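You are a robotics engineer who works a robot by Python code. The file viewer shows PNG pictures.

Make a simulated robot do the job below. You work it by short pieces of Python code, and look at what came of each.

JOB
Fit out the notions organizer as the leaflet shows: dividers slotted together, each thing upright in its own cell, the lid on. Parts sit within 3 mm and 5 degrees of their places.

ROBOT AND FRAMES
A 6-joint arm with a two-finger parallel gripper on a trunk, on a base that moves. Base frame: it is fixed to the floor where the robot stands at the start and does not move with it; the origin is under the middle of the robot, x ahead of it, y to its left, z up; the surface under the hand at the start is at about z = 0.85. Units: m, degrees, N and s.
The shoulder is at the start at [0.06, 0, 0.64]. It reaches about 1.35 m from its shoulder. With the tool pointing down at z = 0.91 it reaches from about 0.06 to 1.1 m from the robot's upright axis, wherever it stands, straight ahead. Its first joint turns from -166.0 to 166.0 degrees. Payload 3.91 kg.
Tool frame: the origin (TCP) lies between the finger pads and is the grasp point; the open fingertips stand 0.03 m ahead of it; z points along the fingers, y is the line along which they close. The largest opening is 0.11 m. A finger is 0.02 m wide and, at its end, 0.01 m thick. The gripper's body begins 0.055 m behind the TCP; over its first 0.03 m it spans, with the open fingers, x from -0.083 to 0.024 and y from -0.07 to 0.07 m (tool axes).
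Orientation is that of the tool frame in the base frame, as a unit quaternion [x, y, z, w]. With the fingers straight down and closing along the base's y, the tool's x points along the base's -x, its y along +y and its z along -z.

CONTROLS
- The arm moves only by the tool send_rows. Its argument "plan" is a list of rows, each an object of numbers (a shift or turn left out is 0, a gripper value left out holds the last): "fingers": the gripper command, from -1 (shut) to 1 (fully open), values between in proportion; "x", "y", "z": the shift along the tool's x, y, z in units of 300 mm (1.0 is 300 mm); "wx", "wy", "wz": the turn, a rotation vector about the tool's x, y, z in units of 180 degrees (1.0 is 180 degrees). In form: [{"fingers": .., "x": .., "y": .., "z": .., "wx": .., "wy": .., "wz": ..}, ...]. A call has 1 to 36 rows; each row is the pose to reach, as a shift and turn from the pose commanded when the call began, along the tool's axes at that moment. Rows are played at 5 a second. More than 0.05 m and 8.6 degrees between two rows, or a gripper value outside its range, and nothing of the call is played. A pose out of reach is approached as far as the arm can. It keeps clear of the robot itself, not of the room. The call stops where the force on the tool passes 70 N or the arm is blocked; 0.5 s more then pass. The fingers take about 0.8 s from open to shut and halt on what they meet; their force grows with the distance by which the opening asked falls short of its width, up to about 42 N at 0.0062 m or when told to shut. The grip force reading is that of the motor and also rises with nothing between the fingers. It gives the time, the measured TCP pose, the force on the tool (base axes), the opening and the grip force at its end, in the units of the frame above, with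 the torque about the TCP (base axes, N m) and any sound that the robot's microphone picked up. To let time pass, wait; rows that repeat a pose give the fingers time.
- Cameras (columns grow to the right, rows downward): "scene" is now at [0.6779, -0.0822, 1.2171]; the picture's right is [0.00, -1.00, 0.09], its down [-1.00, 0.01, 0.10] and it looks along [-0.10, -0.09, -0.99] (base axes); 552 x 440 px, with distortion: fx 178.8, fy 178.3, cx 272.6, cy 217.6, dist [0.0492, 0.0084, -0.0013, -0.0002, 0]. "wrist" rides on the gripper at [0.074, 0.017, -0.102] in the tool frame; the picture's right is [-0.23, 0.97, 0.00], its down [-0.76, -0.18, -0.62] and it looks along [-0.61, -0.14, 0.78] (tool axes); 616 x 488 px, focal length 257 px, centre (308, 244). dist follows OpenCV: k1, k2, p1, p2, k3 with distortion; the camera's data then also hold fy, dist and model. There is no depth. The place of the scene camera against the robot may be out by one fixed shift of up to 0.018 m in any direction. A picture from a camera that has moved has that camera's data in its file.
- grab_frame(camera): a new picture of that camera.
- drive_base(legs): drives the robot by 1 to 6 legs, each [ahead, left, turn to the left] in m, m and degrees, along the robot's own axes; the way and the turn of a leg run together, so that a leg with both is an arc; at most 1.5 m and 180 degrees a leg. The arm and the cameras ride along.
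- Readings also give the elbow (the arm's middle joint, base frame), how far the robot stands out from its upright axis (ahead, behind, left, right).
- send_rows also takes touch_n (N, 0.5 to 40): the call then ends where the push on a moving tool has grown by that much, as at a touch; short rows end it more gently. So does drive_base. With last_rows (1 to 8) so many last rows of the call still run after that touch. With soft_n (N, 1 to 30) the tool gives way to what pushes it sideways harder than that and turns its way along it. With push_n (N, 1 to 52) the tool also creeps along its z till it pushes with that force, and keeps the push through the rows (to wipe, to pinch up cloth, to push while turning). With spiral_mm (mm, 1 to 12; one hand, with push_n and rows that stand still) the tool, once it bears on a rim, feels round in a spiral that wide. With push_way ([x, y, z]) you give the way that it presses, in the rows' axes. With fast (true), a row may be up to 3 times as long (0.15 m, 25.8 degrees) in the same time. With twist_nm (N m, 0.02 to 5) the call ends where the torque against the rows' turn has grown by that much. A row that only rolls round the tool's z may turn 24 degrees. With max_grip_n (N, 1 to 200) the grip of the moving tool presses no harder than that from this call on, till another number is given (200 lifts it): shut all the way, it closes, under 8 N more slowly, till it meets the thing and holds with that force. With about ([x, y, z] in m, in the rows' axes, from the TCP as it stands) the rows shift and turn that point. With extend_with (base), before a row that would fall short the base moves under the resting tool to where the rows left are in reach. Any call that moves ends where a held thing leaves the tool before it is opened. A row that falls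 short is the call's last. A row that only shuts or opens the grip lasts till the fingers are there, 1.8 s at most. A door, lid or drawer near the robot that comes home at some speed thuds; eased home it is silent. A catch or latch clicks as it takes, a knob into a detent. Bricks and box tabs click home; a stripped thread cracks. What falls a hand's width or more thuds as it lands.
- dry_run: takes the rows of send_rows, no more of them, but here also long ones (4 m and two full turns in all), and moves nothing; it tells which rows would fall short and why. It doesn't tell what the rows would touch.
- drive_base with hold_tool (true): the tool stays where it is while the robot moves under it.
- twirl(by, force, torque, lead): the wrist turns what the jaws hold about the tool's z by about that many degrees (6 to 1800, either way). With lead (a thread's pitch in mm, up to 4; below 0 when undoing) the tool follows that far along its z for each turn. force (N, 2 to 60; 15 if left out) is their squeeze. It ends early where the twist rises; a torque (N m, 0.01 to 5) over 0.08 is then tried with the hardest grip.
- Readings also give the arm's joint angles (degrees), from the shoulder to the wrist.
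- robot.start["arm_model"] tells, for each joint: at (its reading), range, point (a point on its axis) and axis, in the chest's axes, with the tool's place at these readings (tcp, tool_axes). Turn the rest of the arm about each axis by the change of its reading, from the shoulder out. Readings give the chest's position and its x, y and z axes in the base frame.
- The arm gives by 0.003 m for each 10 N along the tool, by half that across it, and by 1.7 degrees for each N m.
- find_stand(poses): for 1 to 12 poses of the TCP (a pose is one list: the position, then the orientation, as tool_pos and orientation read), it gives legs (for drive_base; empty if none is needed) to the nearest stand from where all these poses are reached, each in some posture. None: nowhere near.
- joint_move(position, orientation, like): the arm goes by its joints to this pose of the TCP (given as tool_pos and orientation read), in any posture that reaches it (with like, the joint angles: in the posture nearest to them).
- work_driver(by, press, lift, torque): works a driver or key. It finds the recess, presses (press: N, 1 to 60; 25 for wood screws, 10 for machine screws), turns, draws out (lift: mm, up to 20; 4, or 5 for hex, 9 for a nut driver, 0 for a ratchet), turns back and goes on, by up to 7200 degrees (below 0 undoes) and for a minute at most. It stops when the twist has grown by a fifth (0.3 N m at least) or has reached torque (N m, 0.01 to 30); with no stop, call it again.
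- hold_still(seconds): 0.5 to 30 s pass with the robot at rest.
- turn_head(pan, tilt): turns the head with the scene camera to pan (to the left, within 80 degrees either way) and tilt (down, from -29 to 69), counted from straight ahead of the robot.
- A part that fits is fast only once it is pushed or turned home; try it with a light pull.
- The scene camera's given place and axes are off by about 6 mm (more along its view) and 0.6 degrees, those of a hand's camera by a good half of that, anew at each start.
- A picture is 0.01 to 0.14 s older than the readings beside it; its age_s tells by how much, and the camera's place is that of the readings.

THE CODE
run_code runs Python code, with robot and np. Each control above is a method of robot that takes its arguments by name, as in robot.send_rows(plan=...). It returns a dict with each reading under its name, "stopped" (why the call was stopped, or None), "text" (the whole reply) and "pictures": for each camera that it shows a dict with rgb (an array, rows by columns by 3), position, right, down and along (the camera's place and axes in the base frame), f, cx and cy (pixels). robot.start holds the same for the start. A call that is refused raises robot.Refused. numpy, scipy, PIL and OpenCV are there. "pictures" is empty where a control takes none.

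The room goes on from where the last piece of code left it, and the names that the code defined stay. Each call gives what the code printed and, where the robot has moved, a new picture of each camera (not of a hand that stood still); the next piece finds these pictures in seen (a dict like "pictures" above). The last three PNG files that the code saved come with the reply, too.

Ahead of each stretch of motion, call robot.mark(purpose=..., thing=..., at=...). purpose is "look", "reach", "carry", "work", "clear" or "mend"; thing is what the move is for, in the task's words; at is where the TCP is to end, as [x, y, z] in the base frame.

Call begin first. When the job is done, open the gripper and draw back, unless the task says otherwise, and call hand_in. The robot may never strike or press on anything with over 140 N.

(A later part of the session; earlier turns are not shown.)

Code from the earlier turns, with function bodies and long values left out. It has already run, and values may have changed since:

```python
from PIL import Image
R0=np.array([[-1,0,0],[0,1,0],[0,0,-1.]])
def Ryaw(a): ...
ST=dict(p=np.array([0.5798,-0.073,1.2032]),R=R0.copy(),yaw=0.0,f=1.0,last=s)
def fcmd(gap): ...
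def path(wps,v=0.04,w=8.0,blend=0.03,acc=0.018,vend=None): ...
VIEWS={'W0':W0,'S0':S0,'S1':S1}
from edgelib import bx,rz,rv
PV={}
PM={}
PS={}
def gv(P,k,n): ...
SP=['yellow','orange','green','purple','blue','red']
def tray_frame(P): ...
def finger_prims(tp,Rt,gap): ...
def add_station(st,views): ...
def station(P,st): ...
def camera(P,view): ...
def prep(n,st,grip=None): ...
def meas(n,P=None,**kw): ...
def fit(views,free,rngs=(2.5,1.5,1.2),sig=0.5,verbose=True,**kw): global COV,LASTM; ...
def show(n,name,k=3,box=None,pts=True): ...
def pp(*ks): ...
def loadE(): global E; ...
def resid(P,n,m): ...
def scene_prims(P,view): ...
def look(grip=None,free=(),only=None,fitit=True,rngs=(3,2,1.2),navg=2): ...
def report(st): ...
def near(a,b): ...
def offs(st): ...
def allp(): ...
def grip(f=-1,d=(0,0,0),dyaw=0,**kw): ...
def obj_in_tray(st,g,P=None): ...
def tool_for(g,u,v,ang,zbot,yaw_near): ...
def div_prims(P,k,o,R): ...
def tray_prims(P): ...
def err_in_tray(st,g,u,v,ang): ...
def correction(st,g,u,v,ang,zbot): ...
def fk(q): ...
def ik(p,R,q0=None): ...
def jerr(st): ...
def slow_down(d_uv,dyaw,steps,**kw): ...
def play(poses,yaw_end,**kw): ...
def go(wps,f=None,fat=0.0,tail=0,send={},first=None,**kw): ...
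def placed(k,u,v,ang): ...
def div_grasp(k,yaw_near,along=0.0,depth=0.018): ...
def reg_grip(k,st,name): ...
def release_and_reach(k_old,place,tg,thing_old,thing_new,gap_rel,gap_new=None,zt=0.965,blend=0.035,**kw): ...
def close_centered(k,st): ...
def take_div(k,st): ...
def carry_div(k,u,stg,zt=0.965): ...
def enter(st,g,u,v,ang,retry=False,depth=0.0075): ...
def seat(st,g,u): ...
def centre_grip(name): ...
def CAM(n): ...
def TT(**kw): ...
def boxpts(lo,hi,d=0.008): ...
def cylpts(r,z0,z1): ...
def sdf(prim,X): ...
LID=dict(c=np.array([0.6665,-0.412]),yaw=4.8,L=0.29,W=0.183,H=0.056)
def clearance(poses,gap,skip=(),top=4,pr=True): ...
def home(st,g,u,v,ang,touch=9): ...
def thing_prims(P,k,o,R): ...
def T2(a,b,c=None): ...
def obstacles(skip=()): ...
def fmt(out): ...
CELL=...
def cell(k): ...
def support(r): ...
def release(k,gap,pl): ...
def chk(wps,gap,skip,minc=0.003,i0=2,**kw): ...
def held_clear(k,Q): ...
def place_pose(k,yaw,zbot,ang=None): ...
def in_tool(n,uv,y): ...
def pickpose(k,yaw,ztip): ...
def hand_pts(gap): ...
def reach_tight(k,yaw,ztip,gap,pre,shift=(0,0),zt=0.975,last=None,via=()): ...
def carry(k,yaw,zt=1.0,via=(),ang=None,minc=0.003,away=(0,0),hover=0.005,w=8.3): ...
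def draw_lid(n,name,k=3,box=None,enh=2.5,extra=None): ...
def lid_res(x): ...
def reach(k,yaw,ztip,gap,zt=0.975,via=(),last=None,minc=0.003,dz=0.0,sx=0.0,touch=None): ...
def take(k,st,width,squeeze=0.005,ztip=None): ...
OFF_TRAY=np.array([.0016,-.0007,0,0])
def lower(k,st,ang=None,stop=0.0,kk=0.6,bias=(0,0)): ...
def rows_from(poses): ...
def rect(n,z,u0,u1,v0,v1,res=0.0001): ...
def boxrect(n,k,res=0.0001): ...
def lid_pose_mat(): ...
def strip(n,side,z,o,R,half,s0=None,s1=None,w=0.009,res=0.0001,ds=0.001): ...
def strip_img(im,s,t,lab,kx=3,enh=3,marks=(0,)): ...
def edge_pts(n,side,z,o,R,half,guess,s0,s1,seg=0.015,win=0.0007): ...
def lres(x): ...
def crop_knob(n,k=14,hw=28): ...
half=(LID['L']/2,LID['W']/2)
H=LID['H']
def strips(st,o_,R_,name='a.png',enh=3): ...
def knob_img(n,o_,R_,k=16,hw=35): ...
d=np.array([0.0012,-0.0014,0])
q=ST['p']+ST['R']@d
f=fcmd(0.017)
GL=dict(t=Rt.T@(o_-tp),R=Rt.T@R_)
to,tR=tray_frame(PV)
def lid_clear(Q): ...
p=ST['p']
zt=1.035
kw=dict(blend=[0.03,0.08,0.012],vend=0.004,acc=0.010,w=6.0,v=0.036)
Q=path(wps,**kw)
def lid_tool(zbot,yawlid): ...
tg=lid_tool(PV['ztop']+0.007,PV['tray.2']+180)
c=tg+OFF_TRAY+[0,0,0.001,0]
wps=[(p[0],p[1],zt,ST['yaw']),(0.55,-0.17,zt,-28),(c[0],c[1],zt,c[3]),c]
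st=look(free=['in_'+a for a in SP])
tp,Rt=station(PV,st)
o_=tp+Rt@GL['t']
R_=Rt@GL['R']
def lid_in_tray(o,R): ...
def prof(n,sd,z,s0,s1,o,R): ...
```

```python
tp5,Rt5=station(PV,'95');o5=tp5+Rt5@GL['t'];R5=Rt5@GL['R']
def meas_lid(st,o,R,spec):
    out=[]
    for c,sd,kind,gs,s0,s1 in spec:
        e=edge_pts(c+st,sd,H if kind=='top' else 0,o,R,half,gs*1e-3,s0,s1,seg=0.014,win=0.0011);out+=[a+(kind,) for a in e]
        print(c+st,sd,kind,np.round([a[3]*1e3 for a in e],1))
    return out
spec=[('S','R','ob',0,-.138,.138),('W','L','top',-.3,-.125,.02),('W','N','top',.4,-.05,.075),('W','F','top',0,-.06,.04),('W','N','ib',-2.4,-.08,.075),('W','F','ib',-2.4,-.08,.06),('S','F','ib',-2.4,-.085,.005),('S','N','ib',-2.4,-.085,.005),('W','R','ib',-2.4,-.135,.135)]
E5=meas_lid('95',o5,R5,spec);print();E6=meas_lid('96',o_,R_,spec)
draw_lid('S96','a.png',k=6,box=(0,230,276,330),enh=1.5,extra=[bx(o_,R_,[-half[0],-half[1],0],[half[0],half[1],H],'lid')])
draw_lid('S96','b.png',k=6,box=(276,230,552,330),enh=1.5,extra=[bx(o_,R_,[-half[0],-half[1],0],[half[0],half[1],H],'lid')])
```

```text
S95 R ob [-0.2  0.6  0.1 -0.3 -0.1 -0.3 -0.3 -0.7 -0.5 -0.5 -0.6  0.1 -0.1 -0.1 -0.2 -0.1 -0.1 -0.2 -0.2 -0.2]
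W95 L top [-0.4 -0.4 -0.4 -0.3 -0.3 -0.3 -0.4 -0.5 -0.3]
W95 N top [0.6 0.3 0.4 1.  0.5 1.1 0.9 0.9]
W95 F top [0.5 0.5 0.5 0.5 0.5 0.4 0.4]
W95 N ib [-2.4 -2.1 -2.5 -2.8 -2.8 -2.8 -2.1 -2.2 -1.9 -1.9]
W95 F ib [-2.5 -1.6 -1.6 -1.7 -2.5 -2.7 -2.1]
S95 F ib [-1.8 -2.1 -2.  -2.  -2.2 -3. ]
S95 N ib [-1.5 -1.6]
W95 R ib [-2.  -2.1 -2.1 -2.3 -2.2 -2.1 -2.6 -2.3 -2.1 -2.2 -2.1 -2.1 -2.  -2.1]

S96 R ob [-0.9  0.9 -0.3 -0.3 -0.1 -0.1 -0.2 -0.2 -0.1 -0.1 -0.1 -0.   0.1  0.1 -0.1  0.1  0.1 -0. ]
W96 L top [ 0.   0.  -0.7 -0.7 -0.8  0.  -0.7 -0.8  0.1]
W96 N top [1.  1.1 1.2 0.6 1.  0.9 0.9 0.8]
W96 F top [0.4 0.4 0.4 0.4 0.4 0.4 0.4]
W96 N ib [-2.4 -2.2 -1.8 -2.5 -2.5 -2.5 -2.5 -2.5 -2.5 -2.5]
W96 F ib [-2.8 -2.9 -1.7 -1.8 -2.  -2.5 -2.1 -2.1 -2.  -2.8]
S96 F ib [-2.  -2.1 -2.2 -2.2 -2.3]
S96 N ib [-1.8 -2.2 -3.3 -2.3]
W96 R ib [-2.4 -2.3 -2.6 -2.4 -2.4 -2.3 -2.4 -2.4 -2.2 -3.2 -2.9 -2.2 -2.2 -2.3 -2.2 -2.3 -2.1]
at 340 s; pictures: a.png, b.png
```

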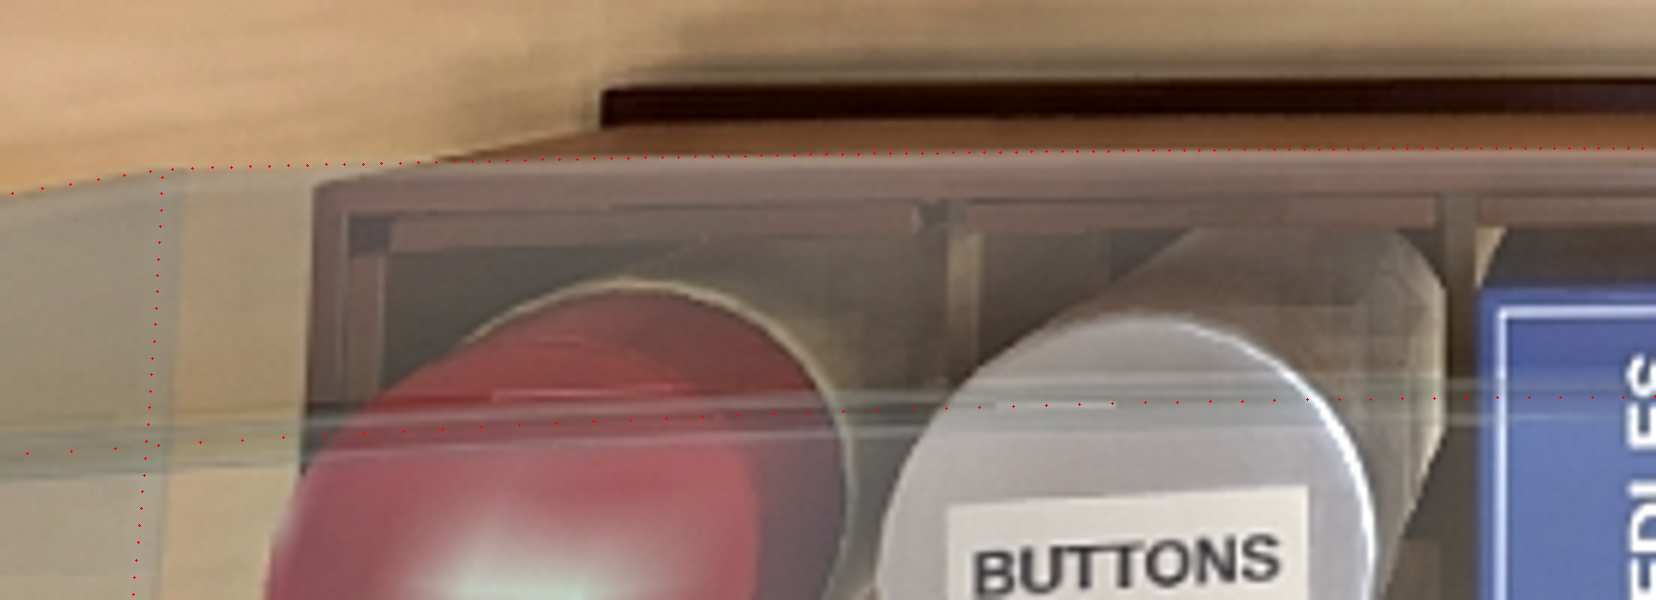

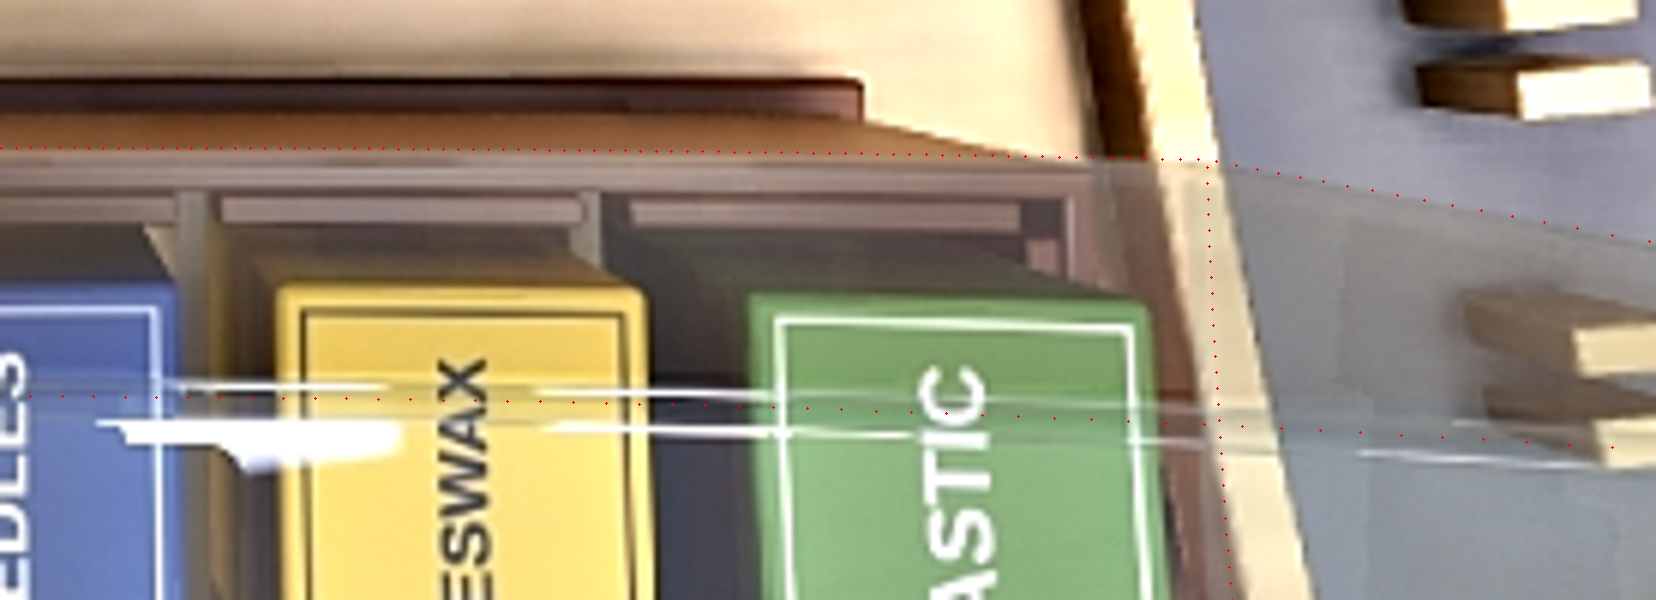

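```python
robot.mark(purpose='carry',thing='lid',at=[float(a) for a in lid_tool(PV['zf'],PV['tray.2']+180)[:3]])
r=slow_down([0.0003,0.0003],0.07,[.003,.002,.001,.001,.001,.0015,.0025]+[.004]*7+[.0015,.001,.001,.001],touch_n=3)
st=look();tp,Rt=station(PV,st);o_=tp+Rt@GL['t'];R_=Rt@GL['R'];lid_in_tray(o_,R_)
print(r['text'][:200])
```

```text
t 343.7 pos [0.4987, 0.1653, 0.958] yaw -2.86 zaxis [ 0.0019 -0.002  -1.    ] F [-0.4, 0.6, -1.4] T [-0.27, 0.04, -0.07] gap 0.025 grip 38.7 stopped None
   ["joints allow a turn about the tool's z of: [140.0, -190.0]"]
{'W97': (1854, 0.35), 'S97': (775, 0.72)}
station 97 actual [0.4997 0.1652 0.9577] yaw -2.90 z-axis [ 0.0004 -0.0024 -1.    ] | cmd-actual [ 2.4547 -0.9353 -0.6181] 0.12 | vs reading [ 0.0903  0.1022 -0.399 ]
lid in tray du 0.35 dv -0.51 dyaw -0.05  bottom -0.0 over floor; tilt u,v [-0.02 -0.03]
time_s: 343.7
tool_pos: [0.4987, 0.1653, 0.958]
orientation: [0.025, 1.0, -0.001, 0.001]
contact_force: [-0.4, 0.6, -1.4]
ft_torque: [-0.27, 0.04, -0.07]
finger_gap: 0.025
grasp_force: 38.7
joint angl
at 344 s; pictures: scene, wrist
```

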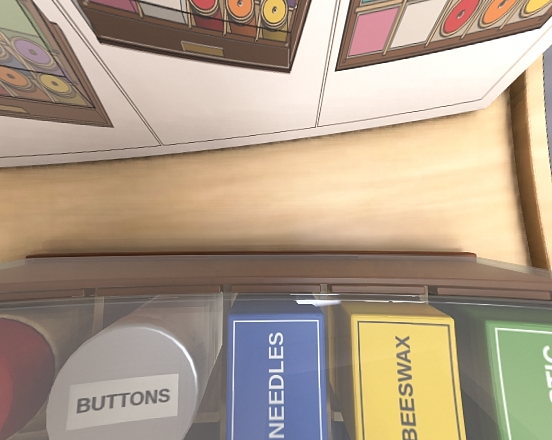

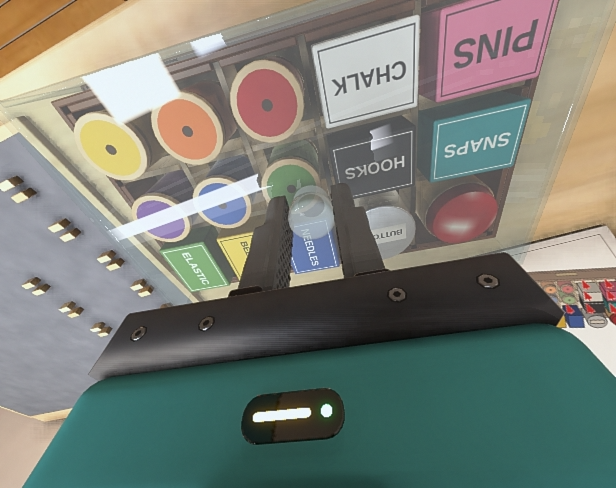

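```python
p=ST['p'];robot.mark(purpose='work',thing='lid',at=[float(tp[0]),float(tp[1]),float(tp[2]-0.0005)])
r=slow_down([0,0],0,[.001,.001,.001,.001,0,0],touch_n=15)
st=look();tp,Rt=station(PV,st);o_=tp+Rt@GL['t'];R_=Rt@GL['R'];lid_in_tray(o_,R_)
show('S'+st,'a.png',k=3,box=(0,200,552,440))
```

```text
t 345.1 pos [0.499, 0.165, 0.958] yaw -2.75 zaxis [-0.002  0.    -1.   ] F [-2.8, 2.8, 7.2] T [0.21, 0.06, 0.03] gap 0.025 grip 38.6 stopped None
   ['mean force: [-3.61, 2.59, 7.23]', "joints allow a turn about the tool's z of: [150.0, -190.0]"]
{'W98': (1831, 0.36), 'S98': (803, 0.66)}
station 98 actual [0.5001 0.1648 0.9576] yaw -2.81 z-axis [-0.0018  0.0011 -1.    ] | cmd-actual [ 2.1153 -0.4749 -4.4753] 0.03 | vs reading [0.3144 0.0366 0.0503]
lid in tray du 0.44 dv -0.40 dyaw 0.04  bottom -0.2 over floor; tilt u,v [0.17 0.11]
at 345 s; pictures: scene, wrist, a.png
```

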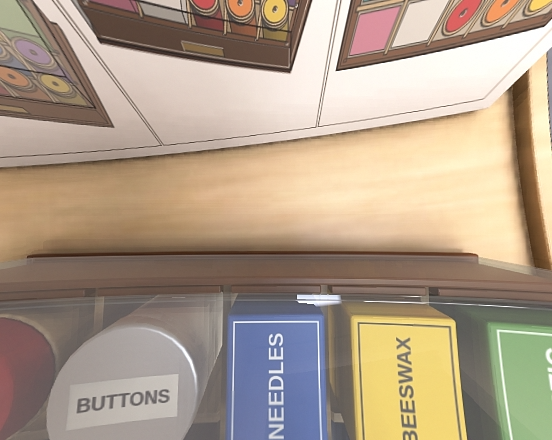

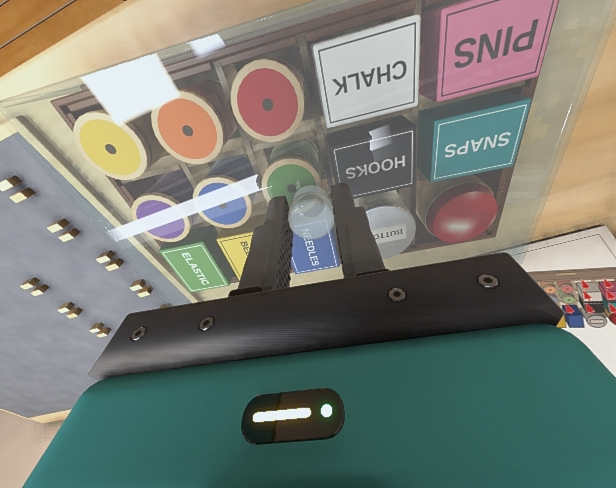

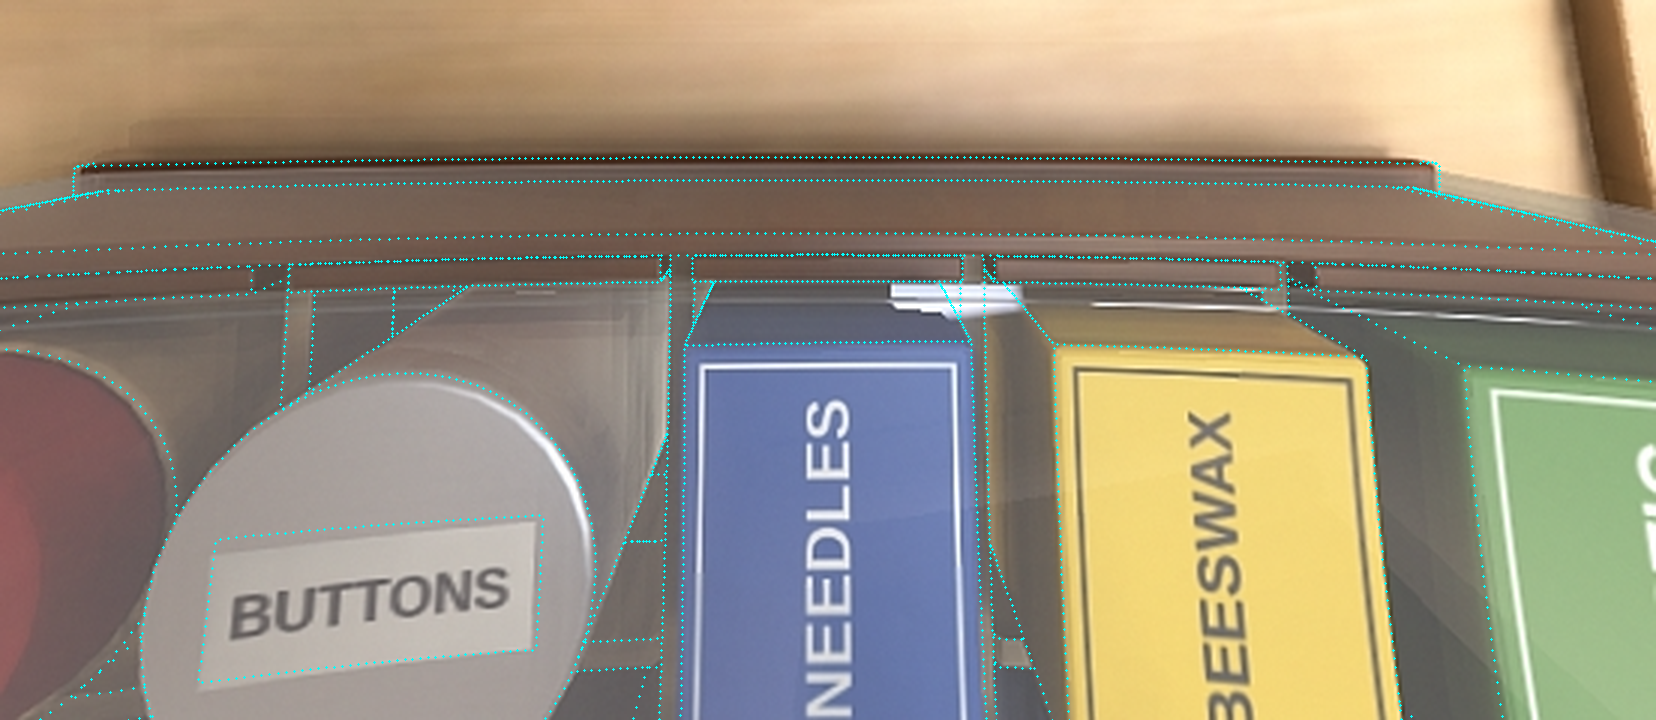

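```python
p=ST['p'].copy();end=np.array([0.45,0.165,1.10])
robot.mark(purpose='clear',thing='lid',at=[float(a) for a in end])
q=p+[0,0,0.0035];poses=[(q,ST['R'],fcmd(0.03)),(q,ST['R'],fcmd(0.05)),(q+[0,0,.001],ST['R'],fcmd(0.06))]
p0=ST['p'].copy();ST['p']=q+[0,0,.001]
Q=path([(p[0],p[1],1.03,ST['yaw']),(*end,ST['yaw'])],blend=0.03,acc=0.010,v=0.035);ST['p']=p0
poses+=[(a[:3],Ryaw(a[3]),1.0 if i>2 else None) for i,a in enumerate(Q)]
r=play(poses,ST['yaw'])
st=look(free=['tray.0','tray.1','tray.2'][:0]+['in_'+a for a in SP])
show('S'+st,'a.png',k=4,box=(100,170,460,420))
Image.fromarray(VIEWS['S'+st]['avg'].clip(0,255).astype(np.uint8)).crop((100,170,460,420)).resize((1440,1000),Image.LANCZOS).save('b.png')
```

```text
t 347.7 pos [0.4503, 0.1657, 1.1008] yaw -2.86 zaxis [-0.0059  0.0021 -1.    ] F [0.3, 0.4, 0.3] T [-0.01, 0.0, -0.03] gap 0.11 grip 0.1 stopped None
   ["joints allow a turn about the tool's z of: [140.0, -190.0]"]
{'W99': (1121, 0.22), 'S99': (817, 0.24)}
station 99 actual [0.4503 0.1645 1.1004] yaw -2.84 z-axis [-0.0042  0.0006 -1.    ] | cmd-actual [-0.2648  0.4625 -0.3896] 0.07 | vs reading [-0.2129 -0.1249 -0.3634]
at 348 s; pictures: scene, wrist, a.png, b.png
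```

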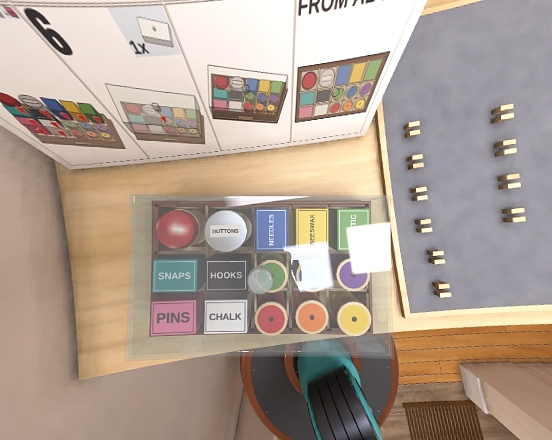

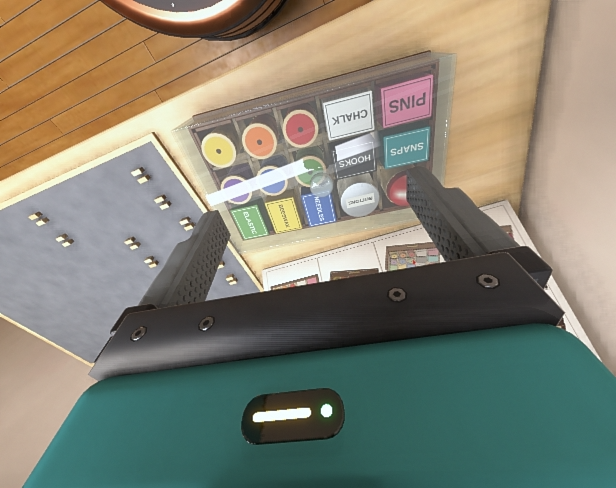

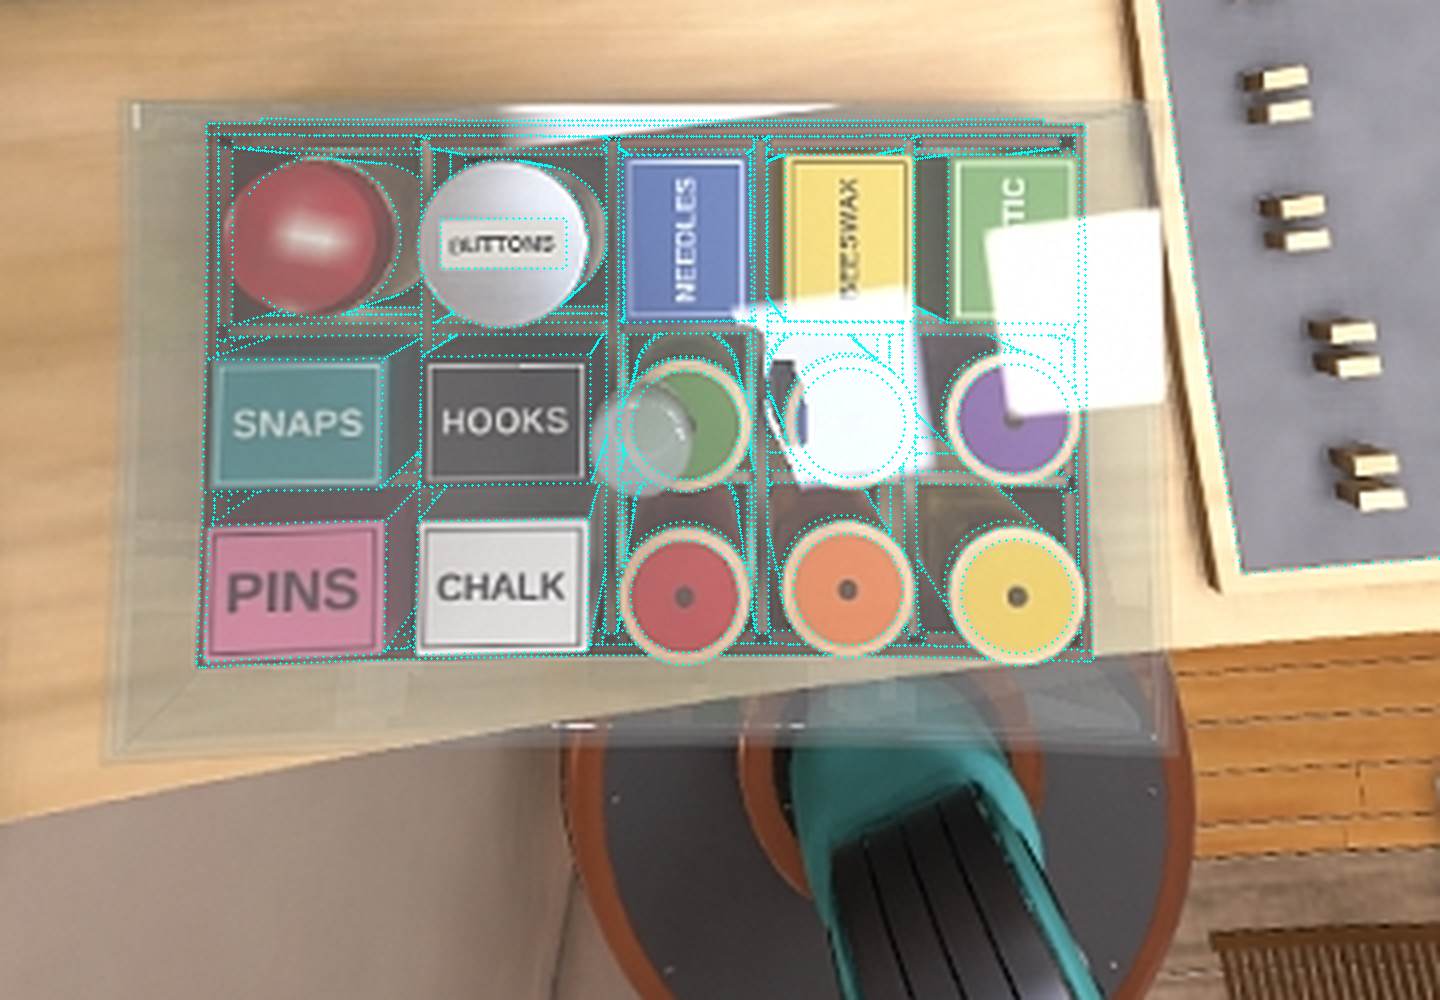

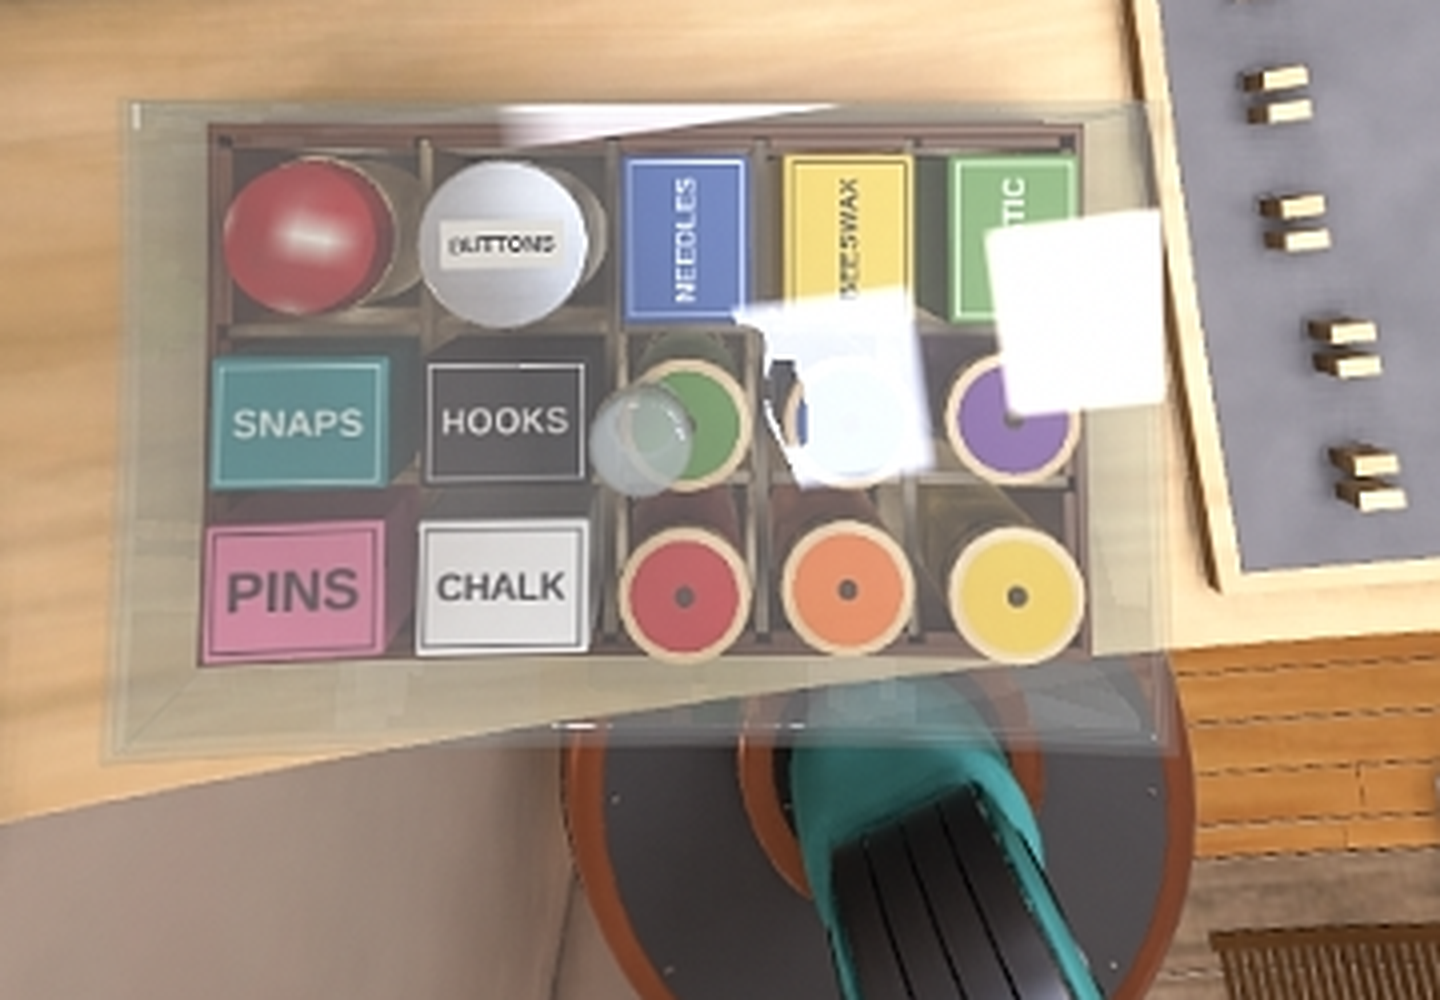

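```python
TH=[k for k in CELL]
for k in TH:
    for i in (0,1): PS['in_%s.%d'%(k,i)]=0.003
    PV['in_%s.3'%k]=0;PM['in_%s.3'%k]=0;PS['in_%s.3'%k]=0.0003
fit(['W96','S96','W97','S97','W99','S99'],['in_'+k for k in TH],rngs=(1.2,1.0))
for k in TH:
    g=gv(PV,'in_'+k,4);d=(g[:2]-cell(k))*1e3;print('%-8s du %5.1f dv %5.1f  |%.1f| yaw %.1f z %.1f'%(k,*d,np.linalg.norm(d),g[2],g[3]*1e3))
to,tR=tray_frame(PV);o_=to+tR@np.array([0,0,PV['zf']]);R_=tR@rz(180)
spec=[('S','R','top',0,-.13,.13),('S','L','top',0,-.13,.13),('S','N','top',0,-.08,.08),('S','F','top',0,-.08,.08),('W','N','top',0,-.08,.08),('W','F','top',0,-.08,.08),('W','R','top',0,-.13,.13)]
_=meas_lid('99',o_,R_,spec)
```

```text
{'W96': (1612, 0.25), 'S96': (1288, 0.37), 'W97': (1792, 0.28), 'S97': (746, 0.45), 'W99': (1076, 0.21), 'S99': (799, 0.25)}
pins     du   0.3 dv  -0.3  |0.4| yaw 180.4 z -0.0
chalk    du   0.2 dv  -0.6  |0.6| yaw 0.1 z 0.1
red      du  -0.3 dv  -1.4  |1.4| yaw 0.0 z 0.1
orange   du  -0.9 dv   0.9  |1.3| yaw 0.0 z 0.2
yellow   du  -0.7 dv  -0.3  |0.8| yaw 0.0 z 0.3
snaps    du  -1.8 dv   0.0  |1.8| yaw -0.3 z -0.1
hooks    du   0.7 dv  -0.0  |0.7| yaw 180.0 z 0.0
green    du  -0.0 dv  -0.3  |0.3| yaw 0.0 z 0.4
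blue     du   0.1 dv   0.5  |0.5| yaw 0.0 z 0.4
purple   du  -0.9 dv   2.0  |2.2| yaw 0.0 z 0.4
cush     du  -0.0 dv   0.2  |0.2| yaw -0.0 z -0.0
tin      du  -0.4 dv  -1.3  |1.3| yaw 1.3 z 0.4
needles  du  -0.2 dv   0.3  |0.4| yaw 90.4 z 0.3
beeswax  du   0.6 dv   0.3  |0.6| yaw 90.1 z 0.2
elastic  du   1.6 dv   0.2  |1.6| yaw -89.6 z 0.2
S99 R top [-0.1 -0.1 -0.1  0.2  0.6 -0.7 -0.9 -0.9 -0.9 -0.9 -0.9  1.   1.  -0.2  0.5 -0.2 -0.3]
S99 L top [ 0.9  0.8  0.7  1.   1.   1.   0.7  1.   1.   0.9  0.6 -0.8  1.   0.9  0.9  0.9]
S99 N top [1.  0.7 0.9 1.  0.7]
S99 F top [-0.3 -0.5 -0.5 -0.6 -0.6 -0.4 -0.5  0.1 -0.   0.2 -0. ]
W99 N top [-0.7  0.9  0.8  0.5  0.6  1.   0.9]
W99 F top [ 1.   0.2  0.2 -0.1 -0.2 -0.3 -0.4 -0.3 -0.3 -0.2 -0.3]
W99 R top [-0.   0.8  0.3  0.4  0.1  0.5  0.4  0.7  0.5  0.8  0.4  0.4  0.6  0.6  0.3]
at 348 s; pictures: none, as the robot has not moved
```

Request:
hand_in()

```text
Handed in.
```

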